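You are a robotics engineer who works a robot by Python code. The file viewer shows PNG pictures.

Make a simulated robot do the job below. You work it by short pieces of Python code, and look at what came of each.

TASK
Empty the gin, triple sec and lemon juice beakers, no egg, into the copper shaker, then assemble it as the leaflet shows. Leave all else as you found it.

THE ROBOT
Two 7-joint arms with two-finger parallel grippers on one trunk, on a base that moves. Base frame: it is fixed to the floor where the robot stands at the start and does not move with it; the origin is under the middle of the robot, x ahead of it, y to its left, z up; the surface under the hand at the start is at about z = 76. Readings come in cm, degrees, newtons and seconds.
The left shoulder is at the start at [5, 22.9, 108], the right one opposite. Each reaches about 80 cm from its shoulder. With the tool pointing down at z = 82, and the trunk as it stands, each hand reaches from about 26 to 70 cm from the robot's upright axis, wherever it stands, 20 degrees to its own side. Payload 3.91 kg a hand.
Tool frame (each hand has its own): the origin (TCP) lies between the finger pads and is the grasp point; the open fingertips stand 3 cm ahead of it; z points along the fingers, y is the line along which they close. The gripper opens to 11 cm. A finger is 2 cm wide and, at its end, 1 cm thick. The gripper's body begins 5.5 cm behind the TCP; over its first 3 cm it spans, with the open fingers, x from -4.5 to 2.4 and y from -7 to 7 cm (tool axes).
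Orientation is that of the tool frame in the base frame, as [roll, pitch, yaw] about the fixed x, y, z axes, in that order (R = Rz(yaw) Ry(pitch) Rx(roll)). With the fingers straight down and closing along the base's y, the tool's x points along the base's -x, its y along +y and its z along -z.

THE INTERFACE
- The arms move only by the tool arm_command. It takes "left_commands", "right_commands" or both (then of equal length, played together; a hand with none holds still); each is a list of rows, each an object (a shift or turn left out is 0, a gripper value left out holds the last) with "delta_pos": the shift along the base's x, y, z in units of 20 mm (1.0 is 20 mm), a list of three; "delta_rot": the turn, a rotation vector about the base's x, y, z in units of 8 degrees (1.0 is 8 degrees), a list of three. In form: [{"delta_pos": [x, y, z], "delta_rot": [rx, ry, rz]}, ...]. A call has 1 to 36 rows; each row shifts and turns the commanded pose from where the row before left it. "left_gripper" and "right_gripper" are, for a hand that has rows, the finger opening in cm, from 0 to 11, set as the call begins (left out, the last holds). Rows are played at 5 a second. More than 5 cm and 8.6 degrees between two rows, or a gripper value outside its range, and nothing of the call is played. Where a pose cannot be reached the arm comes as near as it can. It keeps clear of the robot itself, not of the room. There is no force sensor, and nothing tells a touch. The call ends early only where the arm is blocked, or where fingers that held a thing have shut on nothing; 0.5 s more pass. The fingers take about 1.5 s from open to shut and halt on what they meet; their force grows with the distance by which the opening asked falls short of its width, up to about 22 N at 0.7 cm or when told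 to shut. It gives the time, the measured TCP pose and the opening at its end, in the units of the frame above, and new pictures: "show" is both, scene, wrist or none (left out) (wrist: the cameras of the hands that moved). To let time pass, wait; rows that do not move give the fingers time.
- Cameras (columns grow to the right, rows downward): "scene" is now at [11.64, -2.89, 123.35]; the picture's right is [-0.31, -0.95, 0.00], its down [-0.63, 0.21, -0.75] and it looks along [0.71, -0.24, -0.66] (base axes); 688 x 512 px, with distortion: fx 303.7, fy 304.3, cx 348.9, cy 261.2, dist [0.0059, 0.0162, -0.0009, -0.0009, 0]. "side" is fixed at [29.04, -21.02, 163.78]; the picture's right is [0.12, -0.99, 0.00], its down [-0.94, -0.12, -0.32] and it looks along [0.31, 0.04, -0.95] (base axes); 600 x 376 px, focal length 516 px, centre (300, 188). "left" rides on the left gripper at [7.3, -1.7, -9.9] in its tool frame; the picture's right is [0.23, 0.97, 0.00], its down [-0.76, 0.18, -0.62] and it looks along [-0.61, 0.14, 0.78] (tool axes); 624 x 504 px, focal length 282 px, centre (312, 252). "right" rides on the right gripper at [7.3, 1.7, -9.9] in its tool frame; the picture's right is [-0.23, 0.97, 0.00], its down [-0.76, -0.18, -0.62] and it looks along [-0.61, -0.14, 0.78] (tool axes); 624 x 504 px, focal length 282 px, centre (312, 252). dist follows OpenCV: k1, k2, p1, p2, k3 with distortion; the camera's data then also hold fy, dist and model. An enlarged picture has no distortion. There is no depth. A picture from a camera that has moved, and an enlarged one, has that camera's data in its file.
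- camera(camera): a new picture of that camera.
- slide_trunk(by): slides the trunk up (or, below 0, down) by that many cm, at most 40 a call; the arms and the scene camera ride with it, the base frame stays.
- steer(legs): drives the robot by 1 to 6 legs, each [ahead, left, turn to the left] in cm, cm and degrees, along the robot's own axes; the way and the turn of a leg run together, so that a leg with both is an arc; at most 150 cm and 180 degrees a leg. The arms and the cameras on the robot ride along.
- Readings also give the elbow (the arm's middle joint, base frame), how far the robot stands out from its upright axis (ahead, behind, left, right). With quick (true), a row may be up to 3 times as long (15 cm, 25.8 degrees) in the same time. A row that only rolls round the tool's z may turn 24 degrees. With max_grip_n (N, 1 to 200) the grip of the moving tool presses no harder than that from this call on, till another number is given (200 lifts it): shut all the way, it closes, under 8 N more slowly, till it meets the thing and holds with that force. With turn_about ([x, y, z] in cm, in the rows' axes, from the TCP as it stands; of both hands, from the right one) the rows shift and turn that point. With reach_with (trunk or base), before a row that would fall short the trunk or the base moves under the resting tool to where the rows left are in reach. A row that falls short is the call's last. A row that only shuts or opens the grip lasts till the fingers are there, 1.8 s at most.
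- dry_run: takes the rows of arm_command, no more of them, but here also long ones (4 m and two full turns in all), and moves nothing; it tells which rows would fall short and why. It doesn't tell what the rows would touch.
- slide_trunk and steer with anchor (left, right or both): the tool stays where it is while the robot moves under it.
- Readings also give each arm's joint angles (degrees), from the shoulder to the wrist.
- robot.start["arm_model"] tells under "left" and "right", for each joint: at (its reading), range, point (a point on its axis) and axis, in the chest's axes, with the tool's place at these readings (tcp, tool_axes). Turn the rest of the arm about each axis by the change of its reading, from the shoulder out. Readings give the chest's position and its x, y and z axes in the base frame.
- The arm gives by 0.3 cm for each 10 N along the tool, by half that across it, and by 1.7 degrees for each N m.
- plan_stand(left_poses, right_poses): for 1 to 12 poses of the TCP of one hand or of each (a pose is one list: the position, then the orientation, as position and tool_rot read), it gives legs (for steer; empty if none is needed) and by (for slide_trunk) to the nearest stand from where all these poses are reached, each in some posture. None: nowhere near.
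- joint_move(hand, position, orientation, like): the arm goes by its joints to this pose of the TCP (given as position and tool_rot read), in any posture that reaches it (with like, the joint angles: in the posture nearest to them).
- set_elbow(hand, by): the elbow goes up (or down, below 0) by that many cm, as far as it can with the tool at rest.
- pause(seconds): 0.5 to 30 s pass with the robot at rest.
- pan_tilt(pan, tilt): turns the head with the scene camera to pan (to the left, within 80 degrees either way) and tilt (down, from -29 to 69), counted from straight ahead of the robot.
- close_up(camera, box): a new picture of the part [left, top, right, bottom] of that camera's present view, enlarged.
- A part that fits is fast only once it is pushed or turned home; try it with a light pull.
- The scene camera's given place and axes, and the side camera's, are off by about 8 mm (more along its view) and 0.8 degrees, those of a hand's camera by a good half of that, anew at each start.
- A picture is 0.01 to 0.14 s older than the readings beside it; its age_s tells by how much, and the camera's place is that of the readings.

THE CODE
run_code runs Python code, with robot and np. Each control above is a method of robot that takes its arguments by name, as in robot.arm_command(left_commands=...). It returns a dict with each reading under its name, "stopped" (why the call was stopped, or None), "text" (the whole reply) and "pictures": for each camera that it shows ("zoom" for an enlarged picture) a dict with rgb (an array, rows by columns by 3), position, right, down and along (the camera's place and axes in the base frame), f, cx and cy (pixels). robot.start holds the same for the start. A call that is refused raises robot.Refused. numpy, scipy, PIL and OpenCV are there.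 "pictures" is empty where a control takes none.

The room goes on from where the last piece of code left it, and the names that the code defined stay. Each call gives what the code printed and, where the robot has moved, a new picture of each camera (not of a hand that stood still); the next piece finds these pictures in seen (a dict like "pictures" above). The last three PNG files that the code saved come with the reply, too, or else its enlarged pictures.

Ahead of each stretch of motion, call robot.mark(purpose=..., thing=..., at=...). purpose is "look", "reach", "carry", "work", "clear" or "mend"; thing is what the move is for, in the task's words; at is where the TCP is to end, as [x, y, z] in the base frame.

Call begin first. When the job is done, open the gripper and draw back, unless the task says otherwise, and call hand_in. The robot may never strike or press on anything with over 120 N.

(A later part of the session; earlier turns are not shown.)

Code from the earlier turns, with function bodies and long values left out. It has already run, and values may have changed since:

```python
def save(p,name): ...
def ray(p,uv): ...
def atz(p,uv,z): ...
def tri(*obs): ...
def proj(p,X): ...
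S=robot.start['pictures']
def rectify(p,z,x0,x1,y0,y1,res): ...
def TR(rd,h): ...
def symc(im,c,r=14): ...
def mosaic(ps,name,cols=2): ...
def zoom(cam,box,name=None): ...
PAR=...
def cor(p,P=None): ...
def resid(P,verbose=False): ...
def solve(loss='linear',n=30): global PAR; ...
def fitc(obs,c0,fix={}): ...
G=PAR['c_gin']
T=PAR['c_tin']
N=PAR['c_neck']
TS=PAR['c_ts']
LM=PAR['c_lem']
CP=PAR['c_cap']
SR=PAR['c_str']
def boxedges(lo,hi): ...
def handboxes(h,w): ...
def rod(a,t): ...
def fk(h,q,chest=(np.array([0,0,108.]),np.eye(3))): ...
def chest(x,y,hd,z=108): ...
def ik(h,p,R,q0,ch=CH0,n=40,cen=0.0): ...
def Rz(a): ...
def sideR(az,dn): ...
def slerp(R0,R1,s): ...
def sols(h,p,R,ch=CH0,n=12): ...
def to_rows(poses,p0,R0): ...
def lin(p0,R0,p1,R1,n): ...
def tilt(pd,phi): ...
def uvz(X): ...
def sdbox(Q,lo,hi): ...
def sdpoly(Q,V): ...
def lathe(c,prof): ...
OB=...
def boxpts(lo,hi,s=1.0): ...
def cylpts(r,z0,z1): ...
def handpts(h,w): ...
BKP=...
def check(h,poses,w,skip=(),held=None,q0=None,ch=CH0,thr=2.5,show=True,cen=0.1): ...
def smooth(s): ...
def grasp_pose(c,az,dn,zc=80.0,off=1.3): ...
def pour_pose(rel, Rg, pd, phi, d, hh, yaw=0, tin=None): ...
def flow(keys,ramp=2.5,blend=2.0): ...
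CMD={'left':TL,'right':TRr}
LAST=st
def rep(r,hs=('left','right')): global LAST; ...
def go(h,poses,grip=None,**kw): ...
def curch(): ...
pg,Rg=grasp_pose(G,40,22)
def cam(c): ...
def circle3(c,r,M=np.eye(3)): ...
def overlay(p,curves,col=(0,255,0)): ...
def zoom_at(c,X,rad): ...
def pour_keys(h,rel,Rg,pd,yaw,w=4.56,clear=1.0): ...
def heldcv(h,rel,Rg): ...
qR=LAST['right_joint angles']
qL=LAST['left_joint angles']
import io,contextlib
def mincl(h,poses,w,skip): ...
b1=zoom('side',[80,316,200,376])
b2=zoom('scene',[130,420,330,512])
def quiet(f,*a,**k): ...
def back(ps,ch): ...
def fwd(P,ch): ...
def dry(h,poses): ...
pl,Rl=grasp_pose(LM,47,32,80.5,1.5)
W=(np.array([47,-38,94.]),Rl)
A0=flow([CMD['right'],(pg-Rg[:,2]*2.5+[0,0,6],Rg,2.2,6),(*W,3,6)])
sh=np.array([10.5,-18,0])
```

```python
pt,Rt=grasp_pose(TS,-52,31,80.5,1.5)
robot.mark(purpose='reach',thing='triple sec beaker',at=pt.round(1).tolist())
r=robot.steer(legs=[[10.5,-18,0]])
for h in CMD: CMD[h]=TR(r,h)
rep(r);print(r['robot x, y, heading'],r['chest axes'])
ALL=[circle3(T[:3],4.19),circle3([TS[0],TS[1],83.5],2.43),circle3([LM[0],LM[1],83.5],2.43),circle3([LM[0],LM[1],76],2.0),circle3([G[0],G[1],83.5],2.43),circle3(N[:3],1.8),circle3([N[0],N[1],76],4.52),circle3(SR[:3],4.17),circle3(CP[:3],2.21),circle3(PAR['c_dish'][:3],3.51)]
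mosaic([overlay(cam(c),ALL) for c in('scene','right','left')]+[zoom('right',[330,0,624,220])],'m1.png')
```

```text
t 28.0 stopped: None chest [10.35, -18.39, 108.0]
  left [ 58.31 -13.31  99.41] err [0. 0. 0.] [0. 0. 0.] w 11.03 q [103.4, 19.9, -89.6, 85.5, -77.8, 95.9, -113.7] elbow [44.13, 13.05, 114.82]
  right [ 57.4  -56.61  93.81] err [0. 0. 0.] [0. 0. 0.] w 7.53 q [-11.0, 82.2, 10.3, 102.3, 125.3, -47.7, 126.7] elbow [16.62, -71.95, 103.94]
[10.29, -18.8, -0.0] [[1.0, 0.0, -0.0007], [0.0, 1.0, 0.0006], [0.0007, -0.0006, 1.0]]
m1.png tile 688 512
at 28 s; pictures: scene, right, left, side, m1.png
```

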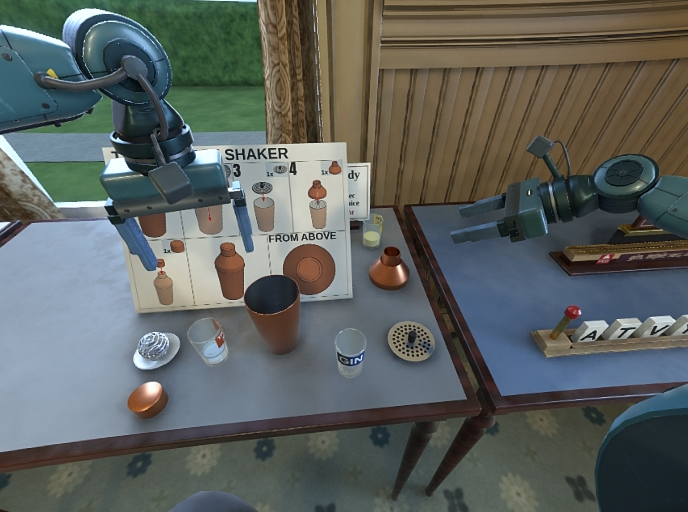

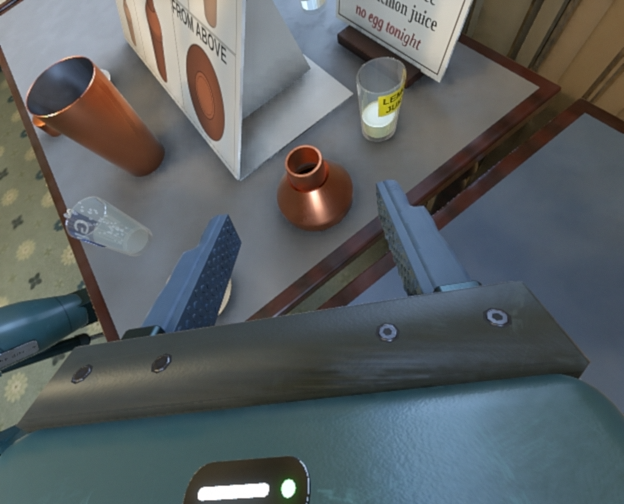

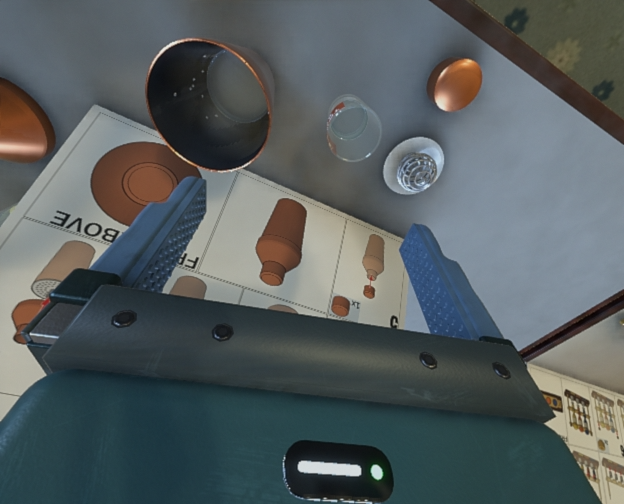

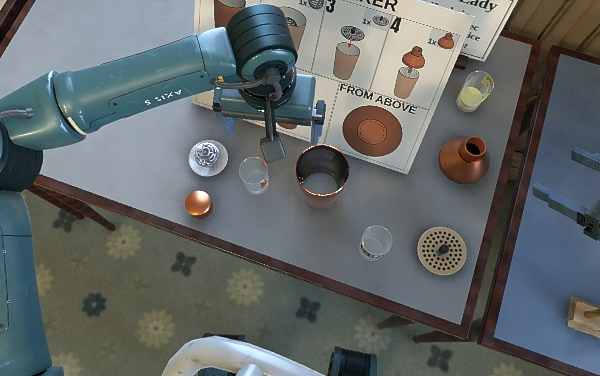

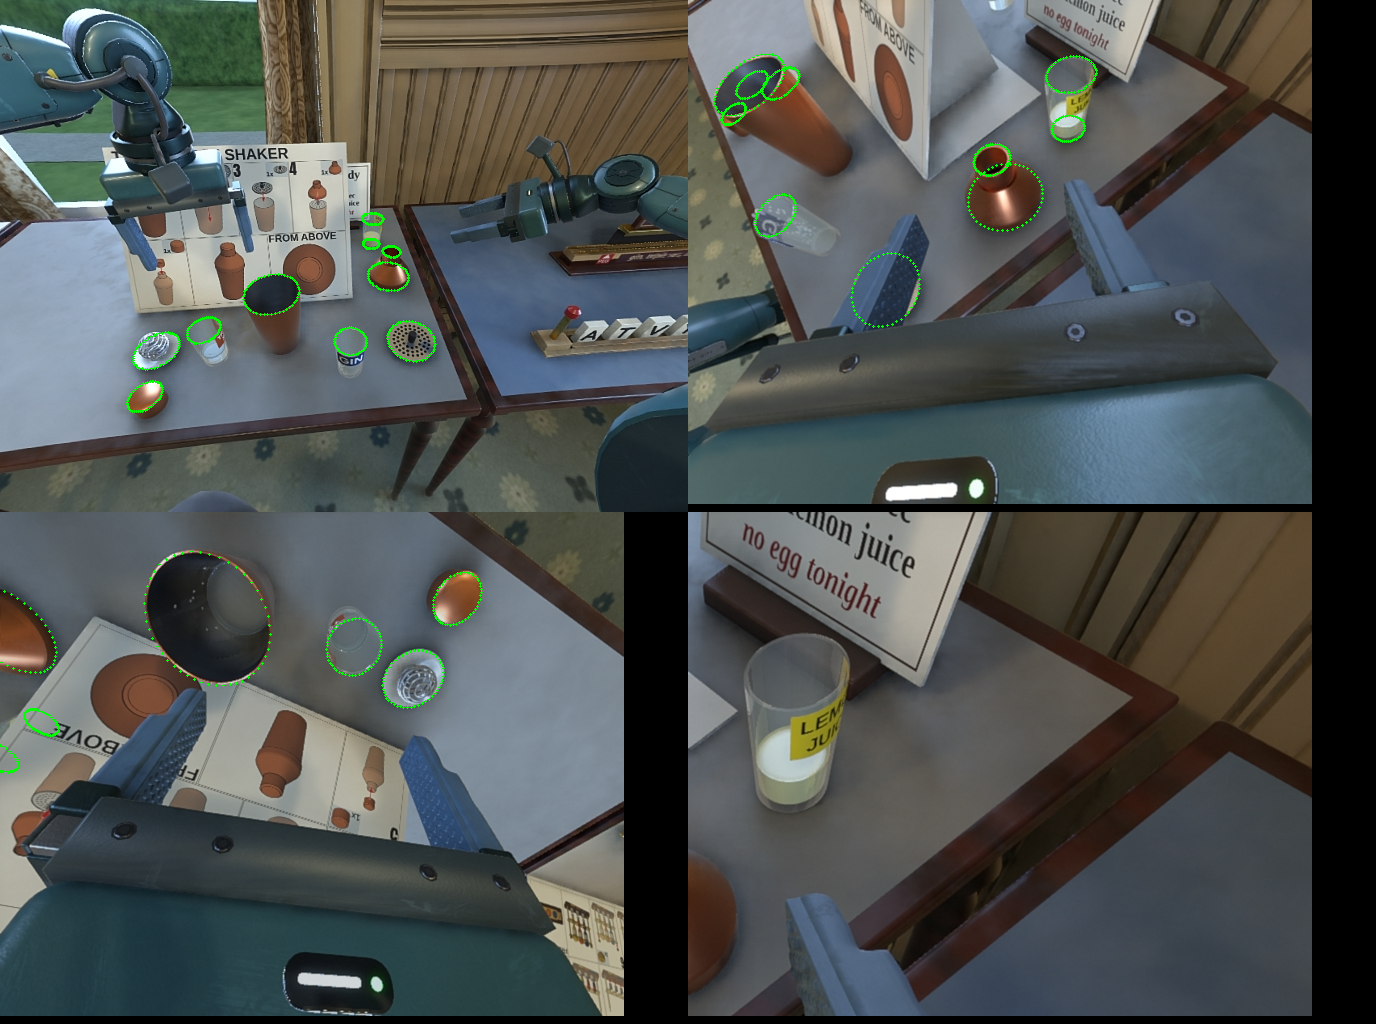

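```python
ch=curch();qL=LAST['left_joint angles']
pt,Rt=grasp_pose(TS,-50,31,80.5,1.5);relt=pt-np.array([TS[0],TS[1],76]);heldt=(BKP-relt)@Rt
A=flow([CMD['left'],(pt-Rt[:,2]*5.5+[0,0,3],Rt,3,7.5),(pt,Rt,1.8,7.5)])
Q=check('left',A,7.5,q0=qL,ch=ch);qa=Q[-1];print(len(A),Q[::5].round())
for pd,yaw in [(-120,-5),(-130,-10),(-125,0),(-135,-10)]:
    Kt=pour_keys('left',relt,Rt,pd,yaw)
    Bp=flow([(pt,Rt),(pt+[0,0,4],Rt,2,6),(pt+[1,-1,11],slerp(Rt,Kt[0][1],0.3),2.5,6)]+[(*k,2,5) for k in Kt])
    Q=check('left',Bp,4.6,skip=['ts','table'],held=heldt,q0=qa,ch=ch);print(qa.round(),Q[12].round(),Q[-1].round(),np.abs(Q).max(0).round())
    dry('left',A+Bp)
```

```text
{'fing-ts': (1.4, 22), 'fing-ball': (2.3, 25), 'body-cap': (1.5, 25), 'ikerr': 0.0, 'maxstep': 15}
26 [[ 104.   20.  -90.   85.  -77.   95. -114.]
 [  98.   32.  -89.   94.  -72.   82.  -91.]
 [  88.   48.  -86.  108.  -74.   61.  -64.]
 [  76.   62.  -86.  121.  -90.   37.  -29.]
 [  53.   65.  -75.  128. -136.   27.   26.]
 [  42.   55.  -68.  119. -139.   29.   21.]]
35 4.7; 52 4.2; 65 3.5; 80 2.8; 95 2.1; 110 1.6; 120 1.6; 
{'fing-tin': (1.0, 15), 'body-tin': (2.3, 30), 'body-cap': (1.7, 0), 'held-tin': (1.6, 28), 'ikerr': 0.0, 'maxstep': 6}
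[  42.   55.  -68.  119. -139.   29.   21.] [  68.   35.  -72.  123. -146.   76.   10.] [ 108.   -9. -129.  113. -150.  111.   13.] [108.  55. 129. 126. 159. 112.  19.]
dry: every row is in reach
35 4.8; 52 4.2; 65 3.5; 80 2.8; 95 2.0; 110 1.6; 120 1.6; 
{'fing-tin': (1.0, 16), 'body-tin': (2.0, 30), 'body-cap': (1.7, 0), 'held-tin': (1.6, 28), 'ikerr': 0.29, 'maxstep': 10}
[  42.   55.  -68.  119. -139.   29.   21.] [  65.   36.  -70.  121. -146.   67.    3.] [ 112.   -9. -138.  119. -161.  105.   22.] [112.  55. 138. 126. 162. 105.  26.]
dry: every row is in reach
35 4.8; 52 4.3; 65 3.5; 80 2.7; 95 2.1; 110 1.6; 120 1.6; 
{'fing-tin': (1.0, 12), 'body-tin': (1.6, 30), 'body-cap': (1.7, 0), 'held-tin': (1.6, 28), 'ikerr': 0.26, 'maxstep': 10}
[  42.   55.  -68.  119. -139.   29.   21.] [  63.   34.  -71.  124. -157.   75.   13.] [ 111.  -12. -139.  117. -159.  109.   26.] [111.  55. 139. 127. 162. 109.  33.]
dry: every row is in reach
35 4.8; 52 4.3; 65 3.5; 80 2.7; 95 2.1; 110 1.6; 120 1.6; 
{'fing-tin': (1.0, 12), 'body-tin': (1.6, 30), 'body-cap': (1.7, 0), 'held-tin': (1.6, 28), 'ikerr': 1.62, 'maxstep': 16}
[  42.   55.  -68.  119. -139.   29.   21.] [  62.   37.  -68.  121. -149.   63.    1.] [ 118.  -17. -145.  120. -162.  101.   37.] [126.  55. 145. 126. 162. 101.  56.]
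dry: every row is in reach
at 28 s; pictures: scene, side
```

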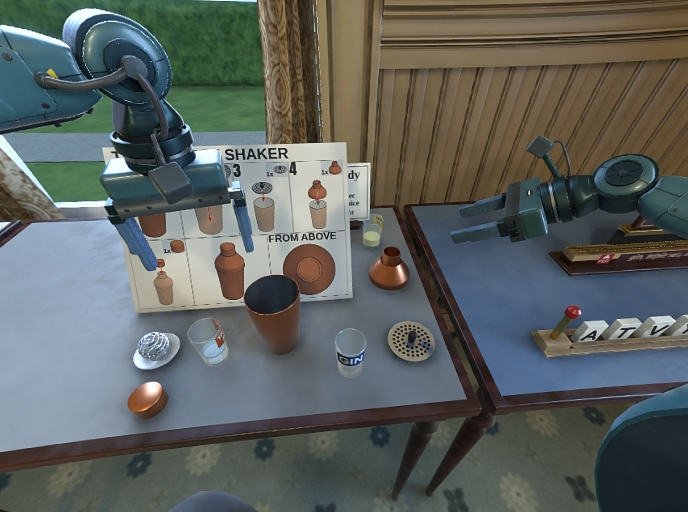

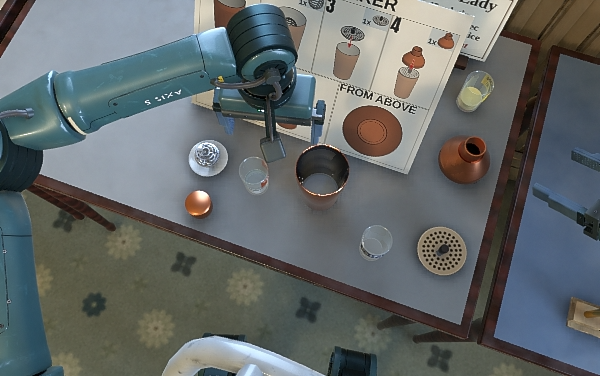

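```python
robot.mark(purpose='reach',thing='triple sec beaker',at=pt.round(1).tolist())
r=go('left',A,grip=7.5)
cvt=[circle3([TS[0],TS[1],83.5],2.43),circle3([TS[0],TS[1],76],2.0),circle3(T[:3],4.19),circle3([T[0],T[1],76],3.04)]
mosaic([overlay(cam('left'),cvt),overlay(zoom_at('scene',pt+[-3,4,0],9),cvt)],'m1.png')
```

```text
t 33.5 stopped: None chest [10.26, -18.23, 107.89]
  left [55.68 -8.53 81.28] err [-0.17  0.17  0.01] [ 0.1 -0.1 -0.2] w 7.51 q [53.1, 56.7, -81.1, 119.0, -145.8, 24.7, 31.9] elbow [30.56, 29.15, 97.01]
m1.png tile 688 510
at 33 s; pictures: scene, left, side, m1.png
```

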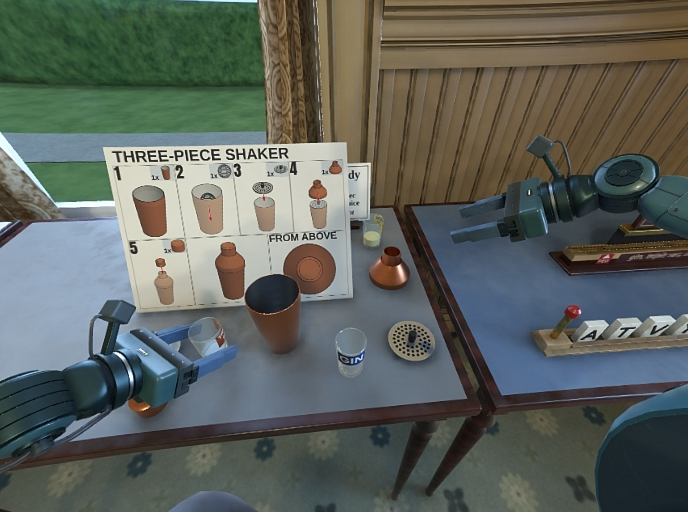

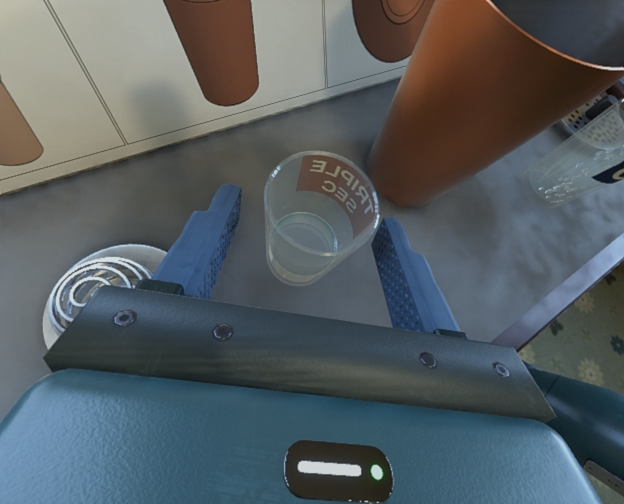

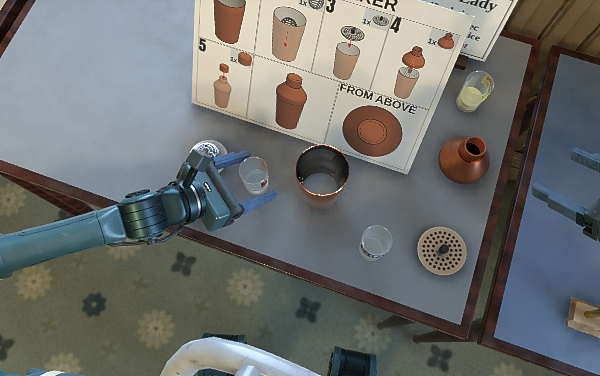

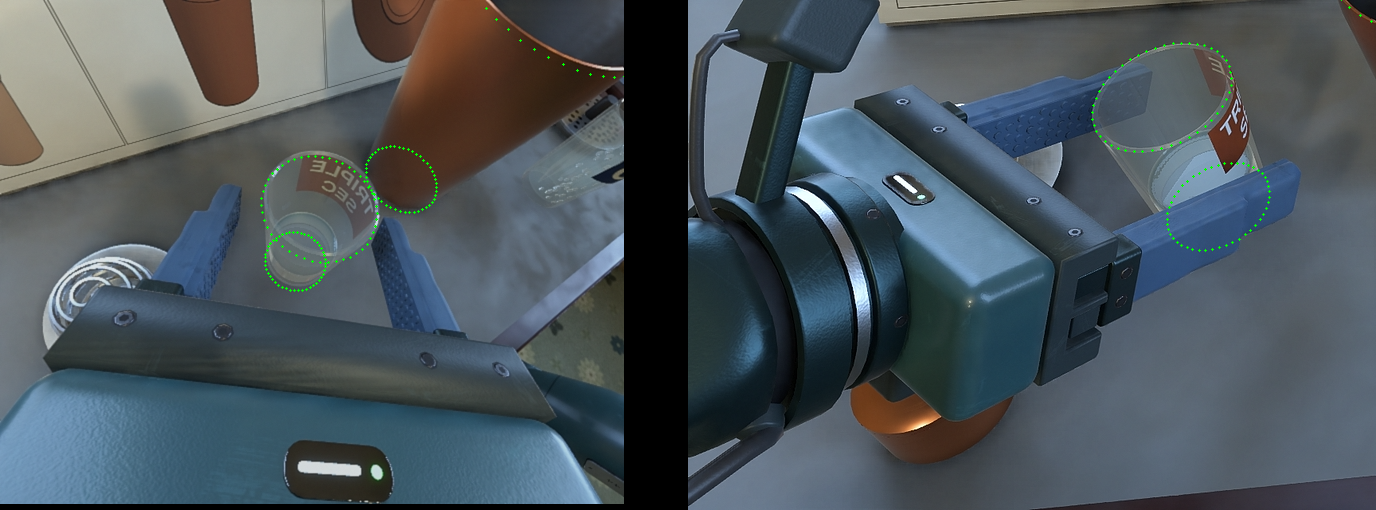

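```python
a=cam('left')
c1=fitc([(a,[(264,195),(318,151),(381,212),(325,256)])],[TS[0],TS[1],83.5,2.43],{3:2.43});print(c1)
print(fitc([(a,[(492,0),(550,50),(620,69)])],list(T),{2:T[2],3:4.19}))
r=go('left',[CMD['left']],grip=0,max_grip_n=18)
zt=zoom('left',[220,130,420,300],'m1.png')
```

```text
(array([56.74, -9.88, 83.68,  2.43]), array([ 0.02, -0.02,  0.02, -0.02]))
(array([ 56.41, -21.46,  88.49,   4.19]), array([-0.07,  0.1 , -0.06]))
t 34.8 stopped: None chest [10.26, -18.23, 107.89]
  left [55.69 -8.53 81.28] err [-0.16  0.17  0.01] [ 0.1 -0.1 -0.2] w 4.59 q [53.1, 56.6, -81.1, 119.0, -145.8, 24.7, 31.9] elbow [30.56, 29.15, 97.01]
at 35 s; pictures: scene, left, side, m1.png
```

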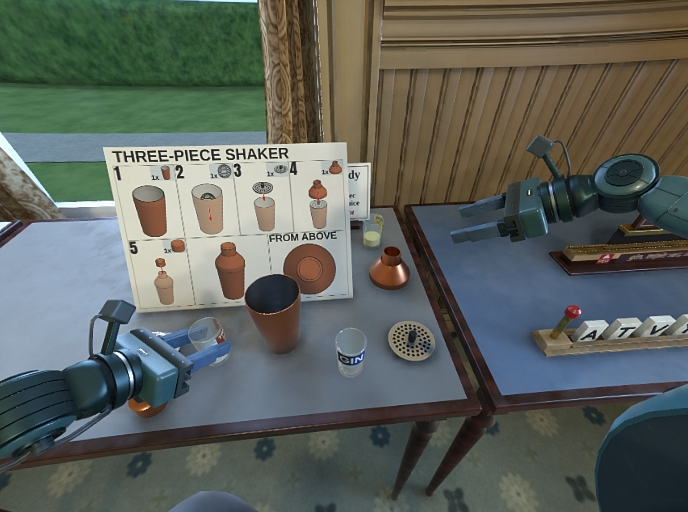

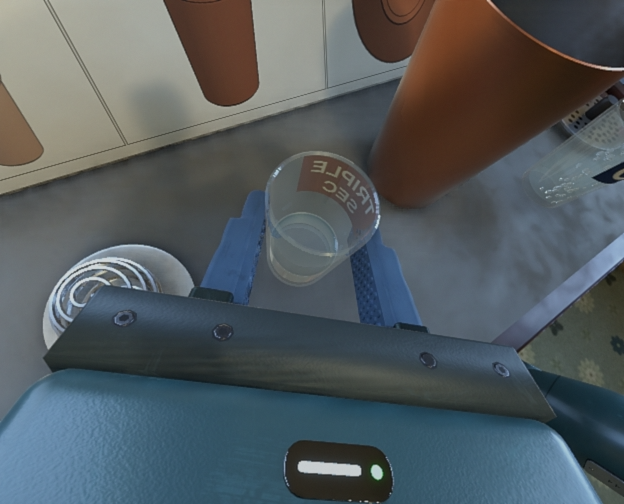

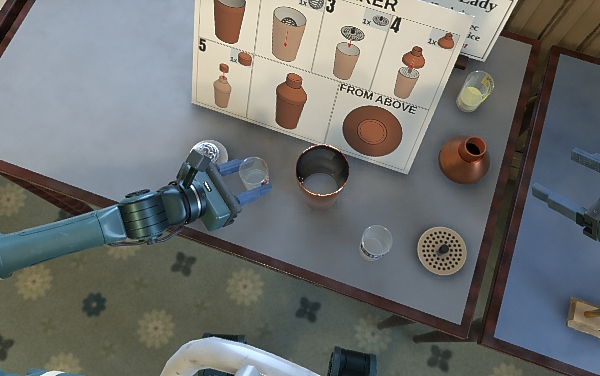

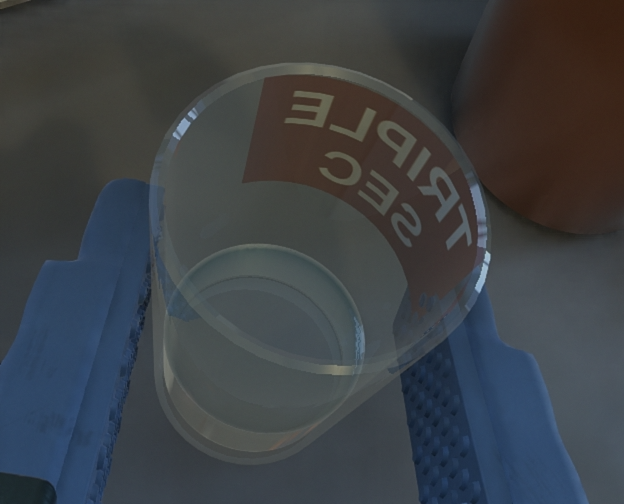

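```python
relt=np.array([-1.06,1.33,5.12]);pt=np.array([TS[0],TS[1],76])+relt;CMD['left']=(pt,Rt);heldt=(BKP-relt)@Rt
Kt=pour_keys('left',relt,Rt,-122,-9,w=4.6,clear=1.1)
B1=flow([(pt,Rt),(pt+[0,0,4],Rt,2,6),(pt+[1,-1,11],slerp(Rt,Kt[0][1],0.3),2.5,6),(*Kt[0],2.2,5)])
B2=flow([Kt[0],(*Kt[1],2,5.5),(*Kt[2],2,4.5)]+[(*k,2,3.2) for k in Kt[3:5]]+[(*k,2,4.5) for k in Kt[5:]]);B2+=[B2[-1]]*5
Q=check('left',B1+B2,4.6,skip=['ts','table'],held=heldt,q0=LAST['left_joint angles'],ch=curch());dry('left',B1+B2)
robot.mark(purpose='carry',thing='triple sec beaker',at=Kt[0][0].round(1).tolist())
r=go('left',B1)
c=heldcv('left',relt,Rt)
mosaic([overlay(cam('left'),c),overlay(zoom_at('side',T[:3]+[2,2,2],9),c)],'m1.png');dry('left',B2)
```

```text
35 4.7; 52 4.2; 65 3.4; 80 2.7; 95 1.9; 110 1.6; 120 1.6; 
{'fing-tin': (1.1, 23), 'body-cap': (1.5, 0), 'held-tin': (1.6, 35), 'ikerr': 0.0, 'maxstep': 5}
dry: every row is in reach
t 37.8 stopped: None chest [10.23, -18.2, 107.93]
  left [ 58.87 -14.08  93.25] err [-0.03 -0.1   0.14] [0.  0.2 0. ] w 4.59 q [82.0, 40.3, -86.3, 121.2, -135.9, 60.0, 15.5] elbow [39.83, 23.2, 104.75]
m1.png tile 624 504
dry: every row is in reach
at 38 s; pictures: scene, left, side, m1.png
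```

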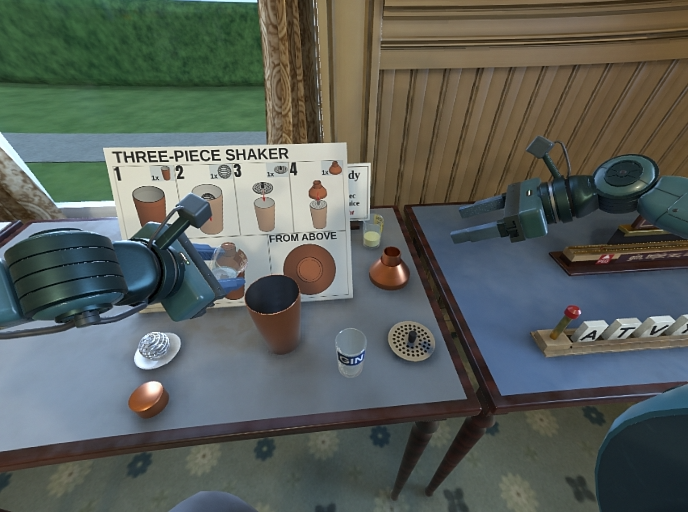

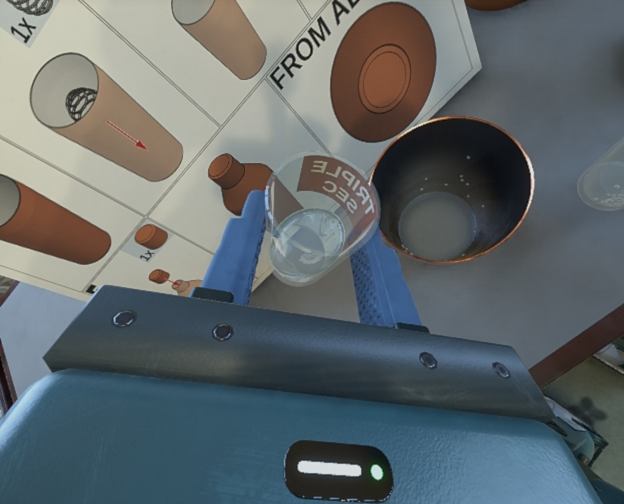

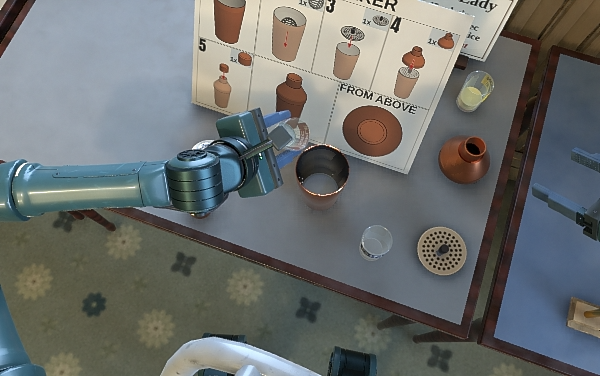

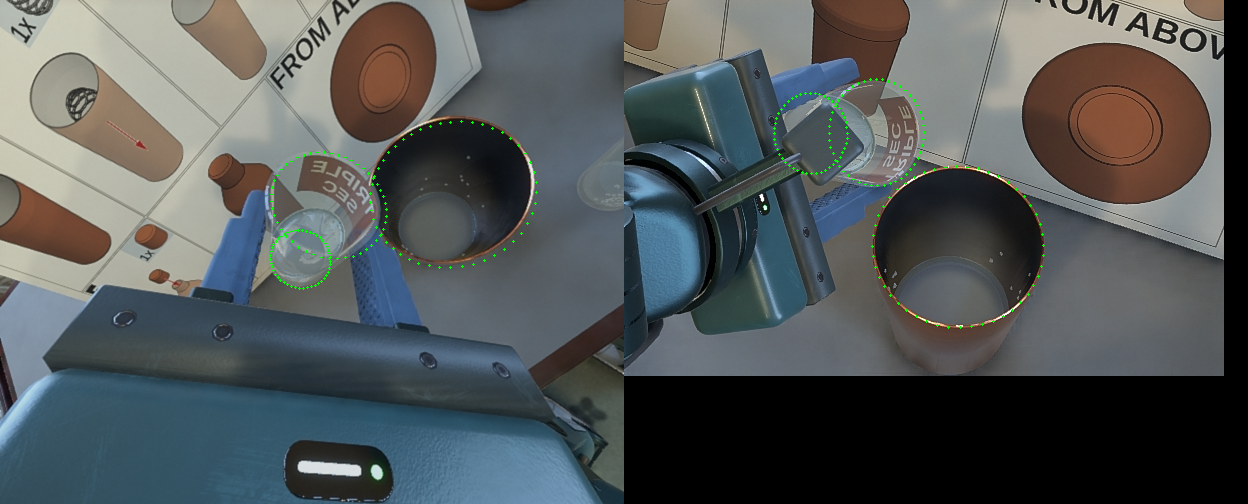

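```python
robot.mark(purpose='work',thing='pour triple sec beaker into copper shaker',at=Kt[-1][0].round(1).tolist())
r=go('left',B2)
mosaic([zoom('left',[200,60,500,320]),zoom_at('side',T[:3],10)],'m1.png')
```

```text
t 43.9 stopped: None chest [10.23, -18.19, 107.93]
  left [ 55.65 -19.14  94.38] err [-0.13 -0.18  0.28] [-0.   0.1  0.1] w 4.57 q [113.1, -12.2, -131.2, 114.5, -144.3, 106.7, 16.5] elbow [43.24, -3.48, 118.81]
m1.png tile 624 504
at 44 s; pictures: scene, left, side, m1.png
```

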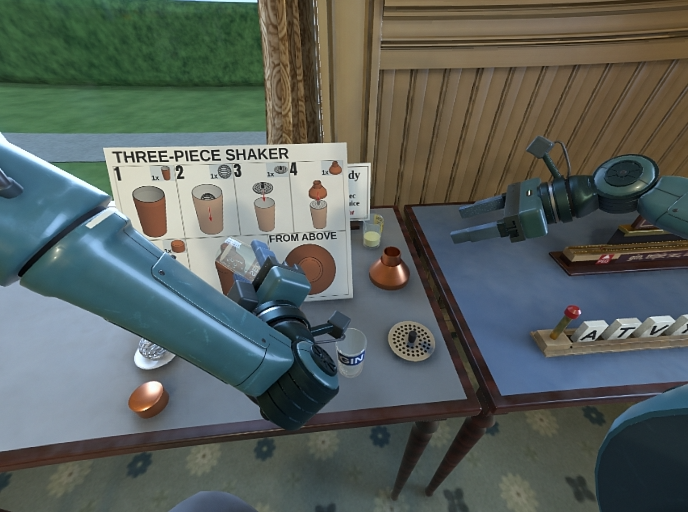

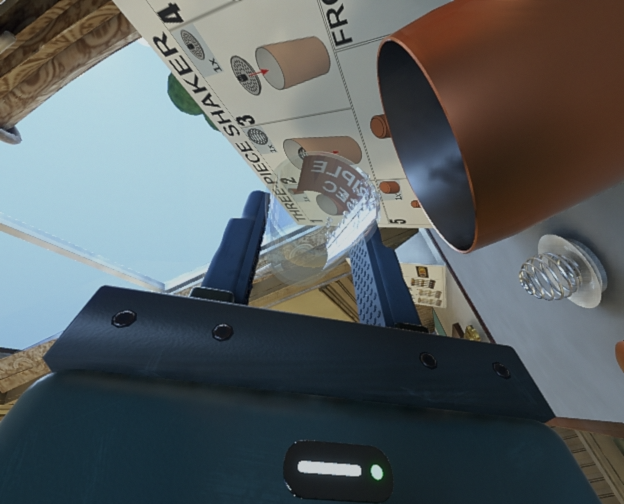

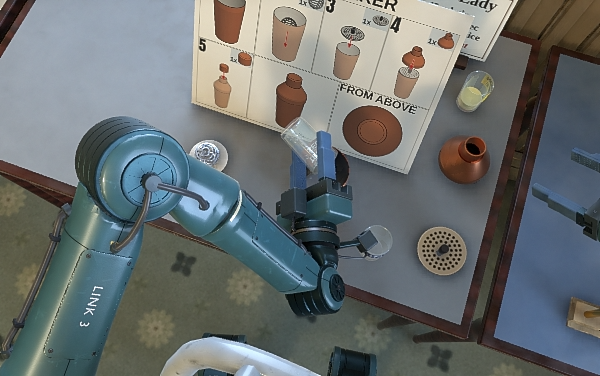

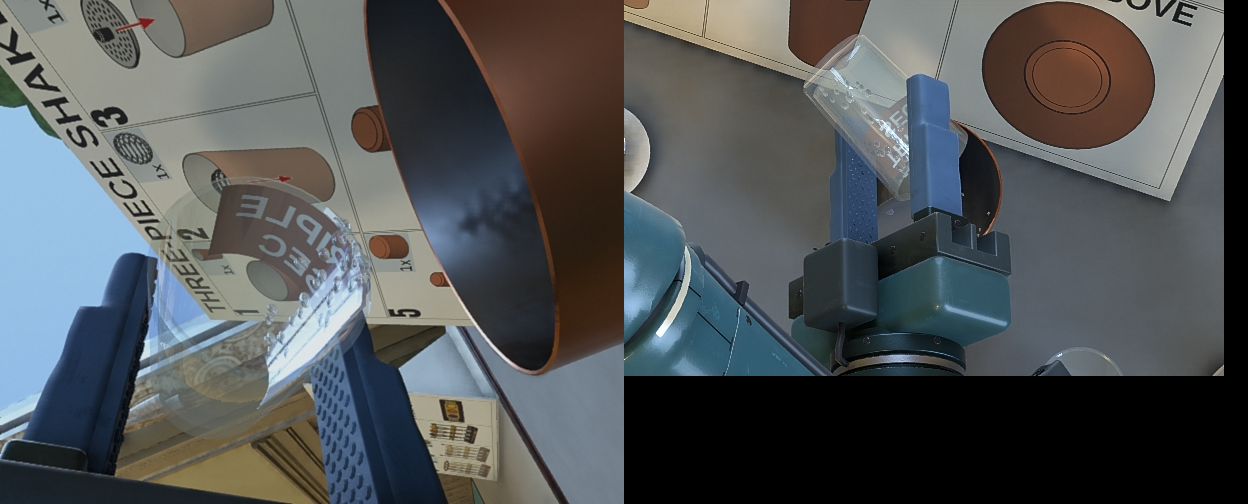

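```python
B3=flow([Kt[-1]]+[(*k,3,7.5) for k in Kt[-2::-1]]+[(pt+[1,-1,11.5],slerp(Rt,Kt[0][1],0.3),3,7),(pt+[0,0,3],Rt,3,6),(pt+[0,0,0.8],Rt,1.5,6),(pt+[0,0,-0.04],Rt,0.5,6)])
check('left',B3,4.6,skip=['ts'],held=heldt);dry('left',B3)
robot.mark(purpose='carry',thing='triple sec beaker',at=pt.round(1).tolist())
r=go('left',B3)
BL=PAR['p_ball'];Rb=sideR(-50,90)
WL=(np.array([BL[0],BL[1],88.5]),Rb)
C1=flow([CMD['left'],(pt-Rt[:,2]*2+[0,0,5.5],Rt,2.2,6),(*WL,3,7)])
Q=check('left',C1,7.2,q0=LAST['left_joint angles'],ch=curch());print(Q[-1].round());dry('left',C1+[(np.array([BL[0],BL[1],80.8]),Rb),(np.array([T[0],T[1],95]),Rb),(np.array([T[0],T[1],90]),Rb),(np.array([CP[0],CP[1],79.5]),Rb),(np.array([T[0],T[1],101]),Rb)])
mosaic([zoom_at('side',T[:3]+[0,2,-4],10)],'m1.png',1)
```

```text
{'fing-tin': (1.0, 7), 'body-cap': (1.4, 24), 'held-table': (-0.0, 24), 'held-tin': (1.6, 1)}
dry: every row is in reach
t 49.2 stopped: None chest [10.31, -18.28, 108.06]
  left [55.61 -8.49 81.3 ] err [-0.   -0.14  0.22] [ 0.1 -0.4 -0. ] w 4.57 q [59.4, 57.0, -88.7, 119.3, -152.6, 23.0, 41.0] elbow [31.21, 29.6, 98.64]
{'fing-ts': (1.1, 2), 'fing-ball': (2.3, 0), 'body-cap': (1.5, 0), 'ikerr': 0.0, 'maxstep': 9}
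[ 89.  39. -89.  92. -91.  90.   3.]
dry: every row is in reach
m1.png tile 600 376
at 49 s; pictures: scene, left, side, m1.png
```

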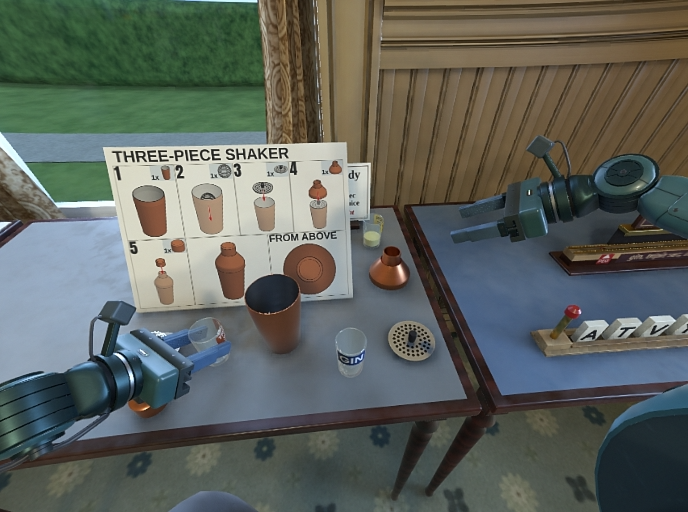

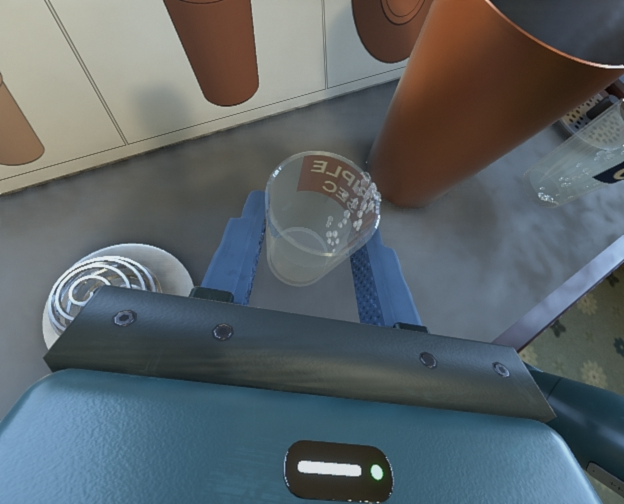

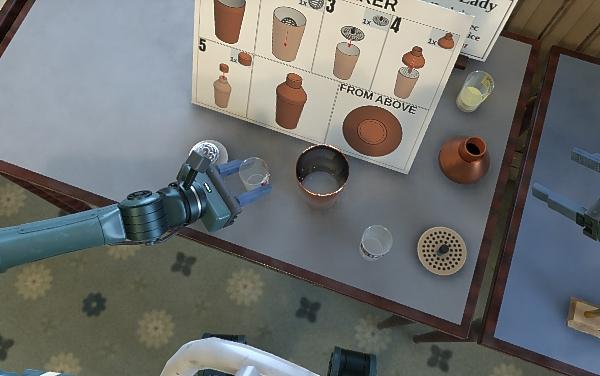

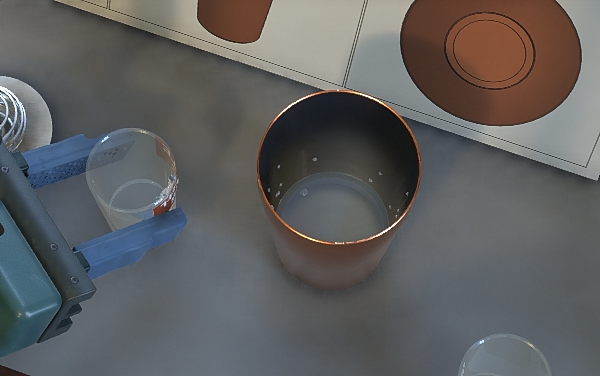

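```python
robot.mark(purpose='clear',thing='triple sec beaker',at=WL[0].round(1).tolist())
r=go('left',[CMD['left']],grip=7.2)
r=go('left',C1)
rep(r,('right',))
ch=curch();qR=LAST['right_joint angles']
a=zoom('right',[265,40,455,240]);b=zoom_at('scene',[72,-46,80],9)
mosaic([overlay(a,ALL),overlay(b,ALL)],'m1.png')
pl,Rl=grasp_pose(LM,48,32,80.4,1.3);rell=pl-np.array([LM[0],LM[1],76]);heldl=(BKP-rell)@Rl
A=flow([CMD['right'],(pl-Rl[:,2]*4.5+[0.5,0,4.5],Rl,3,7.5),(pl,Rl,1.6,7.5)])
Q=check('right',A,7.5,q0=qR,ch=ch);qa=Q[-1];print(qa.round())
for pd,yaw in [(120,5),(122,10),(128,12)]:
    Kl=pour_keys('right',rell,Rl,pd,yaw,w=4.6,clear=1.1)
    Bp=flow([(pl,Rl),(pl+[-.5,0,8],Rl,2,6),(np.array([63,-41,92.5]),Rl,3,6)]+[(*k,2.5,5) for k in Kl])
    Q=check('right',Bp,4.6,skip=['lem'],held=heldl,q0=qa,ch=ch,thr=3);print(Q[15].round(),Q[-1].round(),np.abs(Q).max(0).round())
    dry('right',A+Bp)
```

```text
t 50.0 stopped: None chest [10.31, -18.28, 108.06]
  left [55.68 -8.58 81.34] err [ 0.07 -0.23  0.26] [0.3 0.1 0.2] w 7.16 q [59.9, 56.9, -89.3, 119.2, -151.7, 23.1, 40.7] elbow [31.48, 29.55, 98.58]
t 54.0 stopped: None chest [10.11, -18.25, 107.88]
  left [60.18 -0.71 88.75] err [-0.02 -0.32  0.25] [-0.2 -0.3 -0.2] w 7.16 q [94.7, 38.3, -97.0, 92.2, -86.6, 85.5, 3.4] elbow [40.72, 22.35, 110.28]
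t 54.0 stopped: None chest [10.11, -18.25, 107.88]
  right [ 57.41 -56.48  93.97] err [0.01 0.13 0.16] [-0. -0.  0.] w 7.53 q [-11.2, 82.3, 10.6, 102.4, 125.3, -47.7, 126.8] elbow [16.41, -71.82, 103.98]
m1.png tile 688 510
{'fing-lem': (1.2, 10), 'fing-dome': (2.0, 14), 'fing-leaf': (2.5, 14), 'fing-card': (2.0, 14), 'body-dome': (1.9, 14), 'ikerr': 0.0, 'maxstep': 17}
[ 49.  34. -30.  52.  93. -57. 116.]
35 5.0; 52 4.5; 65 3.7; 80 3.0; 95 2.1; 110 1.6; 120 1.6; 
{'fing-table': (2.8, 0), 'fing-tin': (1.1, 19), 'fing-leaf': (1.9, 8), 'body-tin': (1.9, 36), 'body-dome': (1.9, 1), 'held-table': (0.1, 0), 'held-tin': (1.6, 34), 'held-leaf': (2.0, 9), 'arm-table': (1.0, 33), 'ikerr': 0.0, 'maxstep': 9}
[ 38.  40. -34. 123.  46. -72. 170.] [ 25.  11. -60. 121. -54. -84. 112.] [ 51.  53.  61. 128.  93.  97. 170.]
dry: every row is in reach
35 5.0; 52 4.5; 65 3.8; 80 3.0; 95 2.2; 110 1.6; 120 1.6; 
{'fing-table': (2.8, 0), 'fing-tin': (1.1, 19), 'fing-leaf': (1.9, 7), 'body-tin': (2.1, 36), 'body-dome': (1.9, 1), 'held-table': (0.2, 0), 'held-tin': (1.6, 34), 'held-leaf': (2.0, 9), 'arm-table': (1.0, 36), 'ikerr': 0.0, 'maxstep': 9}
[ 40.  41. -35. 121.  51. -71. 166.] [ 29.  12. -62. 121. -49. -88. 111.] [ 51.  53.  64. 127.  93.  98. 166.]
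dry: every row is in reach
35 5.0; 52 4.5; 65 3.7; 80 3.0; 95 2.2; 110 1.6; 120 1.6; 
{'fing-table': (2.8, 0), 'fing-tin': (1.1, 19), 'fing-leaf': (1.8, 8), 'body-tin': (1.8, 37), 'body-dome': (1.9, 1), 'held-table': (0.1, 0), 'held-tin': (1.6, 35), 'held-leaf': (2.0, 10), 'arm-table': (1.3, 33), 'ikerr': 0.0, 'maxstep': 9}
[ 39.  43. -33. 119.  54. -67. 163.] [ 23.  15. -57. 124. -48. -75. 112.] [ 51.  52.  59. 129.  93.  88. 164.]
dry: every row is in reach
at 54 s; pictures: scene, left, side, m1.png
```

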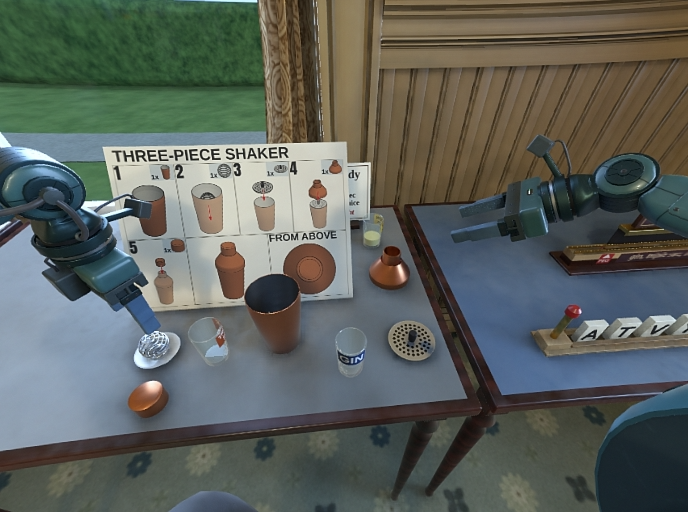

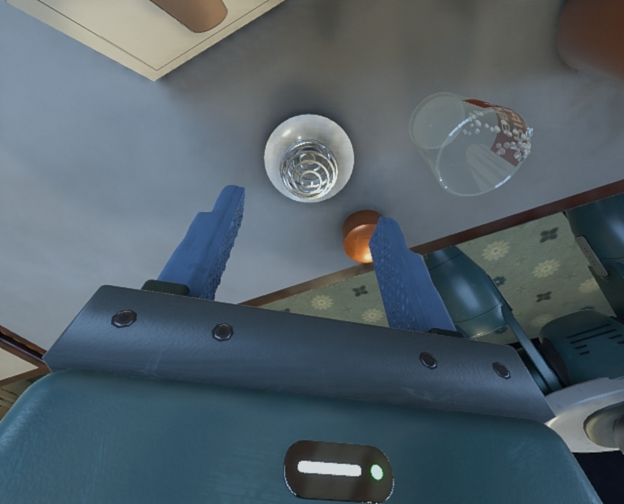

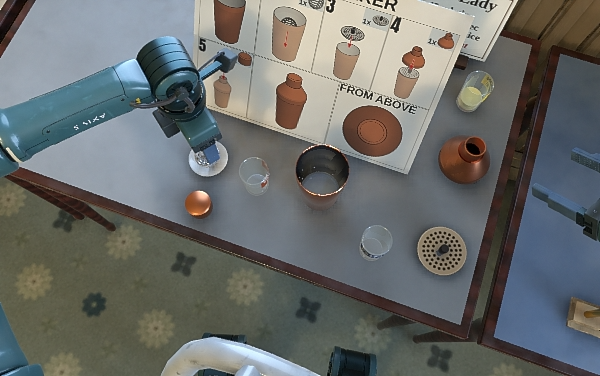

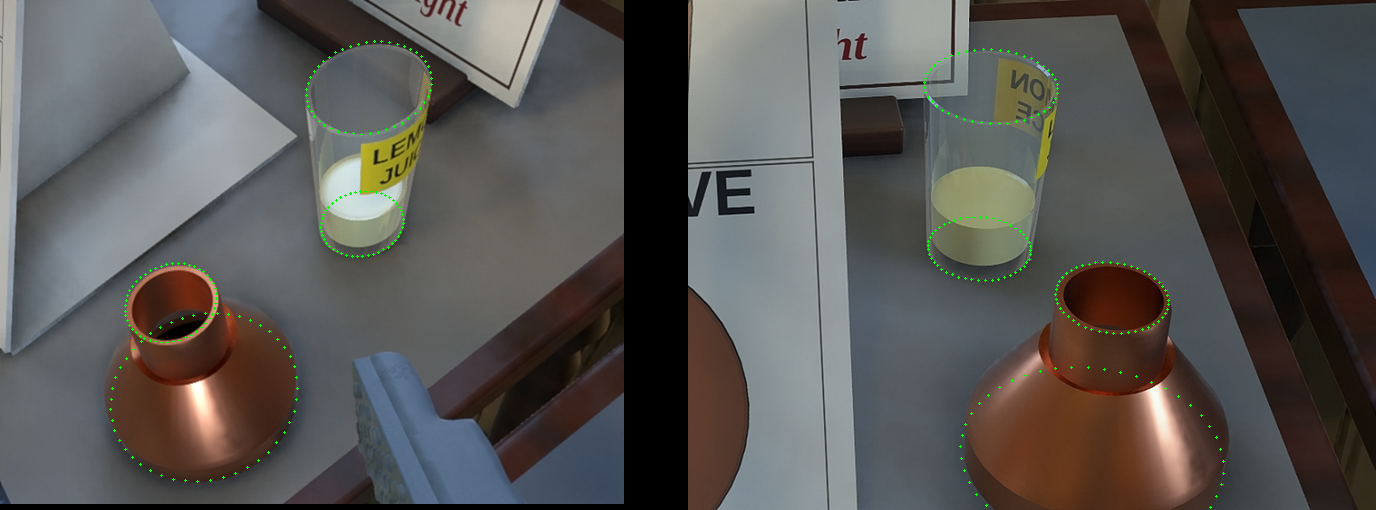

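```python
CMD['right']=TR(LAST,'right')
A=flow([CMD['right'],(pl-Rl[:,2]*4.5+[0.3,0,4.5],Rl,2.6,7.5),(pl,Rl,1.5,7.5)])
check('right',A,7.5)
robot.mark(purpose='reach',thing='lemon juice beaker',at=pl.round(1).tolist())
r=go('right',A)
mosaic([overlay(cam('right'),ALL),overlay(zoom_at('side',pl+[-3,-2,0],10),ALL)],'m1.png')
```

```text
{'fing-lem': (1.2, 11), 'fing-dome': (2.0, 16), 'fing-leaf': (2.5, 16), 'fing-card': (2.0, 16), 'body-dome': (1.9, 16)}
t 57.7 stopped: None chest [10.19, -18.27, 108.11]
  right [ 76.63 -47.28  81.01] err [-0.25  0.03 -0.08] [ 0.1  0.  -0.1] w 7.53 q [48.3, 34.6, -31.7, 53.0, 94.9, -55.9, 116.8] elbow [35.84, -57.77, 91.95]
m1.png tile 624 504
at 58 s; pictures: scene, right, side, m1.png
```

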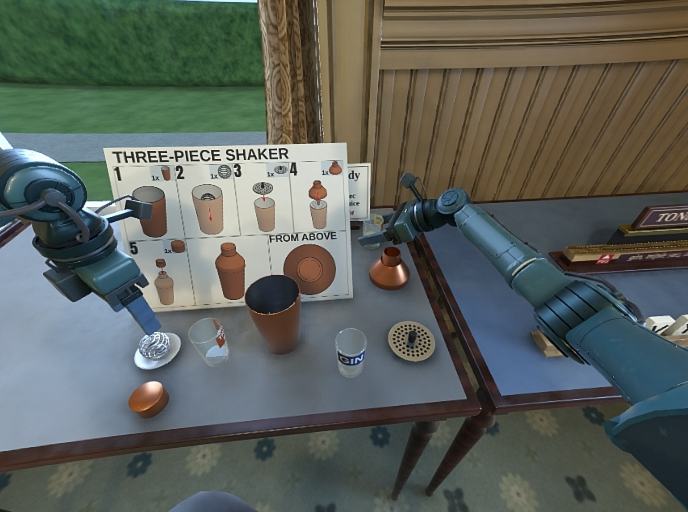

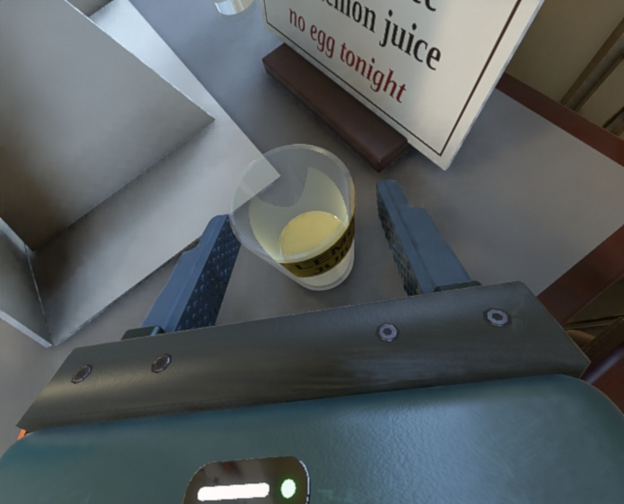

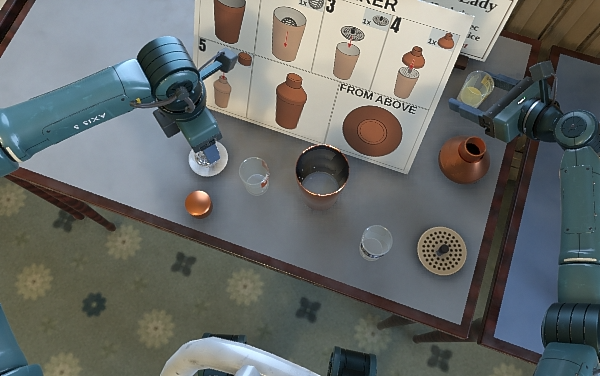

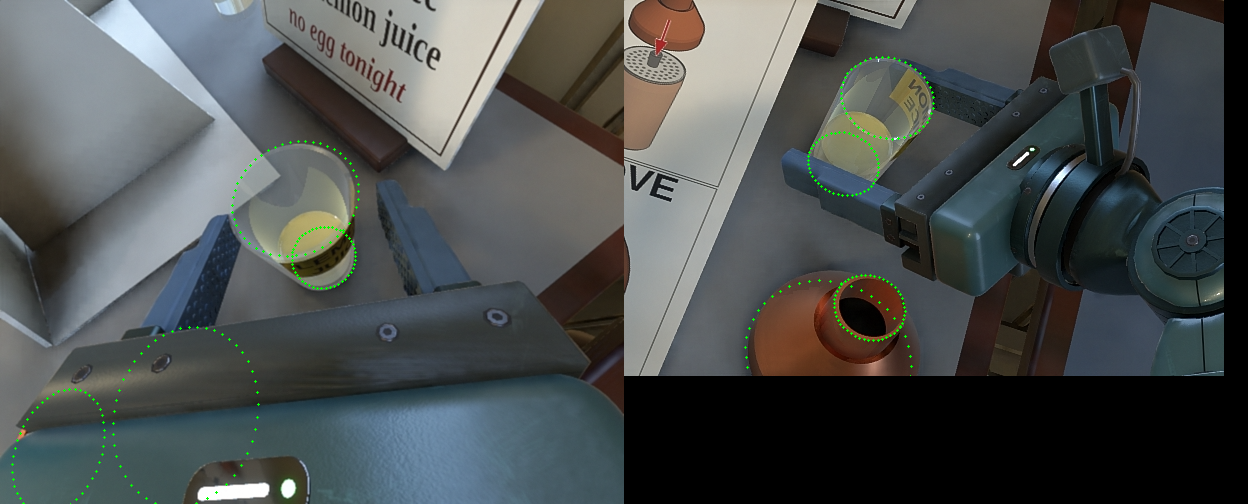

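```python
r=go('right',[CMD['right']],grip=0,max_grip_n=18)
Kl=pour_keys('right',rell,Rl,122,11,w=4.6,clear=1.15)
Rm=slerp(Rl,Kl[0][1],0.3)
B1=flow([(pl,Rl),(pl+[0,-0.3,5],Rl,2,6),(pl+[-3,-0.3,10.5],Rl,2.6,6),(np.array([63,-41,93.]),Rm,3,6),(*Kl[0],2.6,5)])
B2=flow([Kl[0],(*Kl[1],2,5.5),(*Kl[2],2,4)]+[(*k,2,3.2) for k in Kl[3:5]]+[(*k,2,4.5) for k in Kl[5:]]);B2+=[B2[-1]]*6
Q=check('right',B1+B2,4.6,skip=['lem'],held=heldl,q0=LAST['right_joint angles'],ch=curch(),thr=3);dry('right',B1+B2)
print(len(B1),len(B2),[fk('right',q,curch())[2][3].round().tolist() for q in Q[::6]])
zoom('right',[190,120,400,310],'m1.png');
```

```text
t 59.1 stopped: None chest [10.19, -18.26, 108.11]
  right [ 76.64 -47.27  81.03] err [-0.24  0.04 -0.06] [ 0.1  0.  -0.1] w 4.55 q [48.3, 34.6, -31.7, 53.0, 94.9, -55.9, 116.8] elbow [35.84, -57.77, 91.95]
35 5.1; 52 4.6; 65 3.8; 80 3.1; 95 2.2; 110 1.6; 120 1.6; 
{'fing-table': (2.8, 0), 'fing-tin': (1.1, 29), 'fing-leaf': (2.5, 8), 'body-tin': (2.2, 43), 'body-dome': (1.9, 0), 'held-table': (0.1, 0), 'held-tin': (1.6, 40), 'held-leaf': (2.4, 11), 'arm-table': (1.2, 39), 'ikerr': 0.0, 'maxstep': 9}
dry: every row is in reach
19 31 [[36.0, -58.0, 92.0], [34.0, -62.0, 94.0], [29.0, -65.0, 94.0], [34.0, -57.0, 89.0], [36.0, -53.0, 88.0], [35.0, -49.0, 85.0], [32.0, -46.0, 83.0], [29.0, -45.0, 81.0], [26.0, -43.0, 79.0]]
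at 59 s; pictures: scene, right, side, m1.png
```

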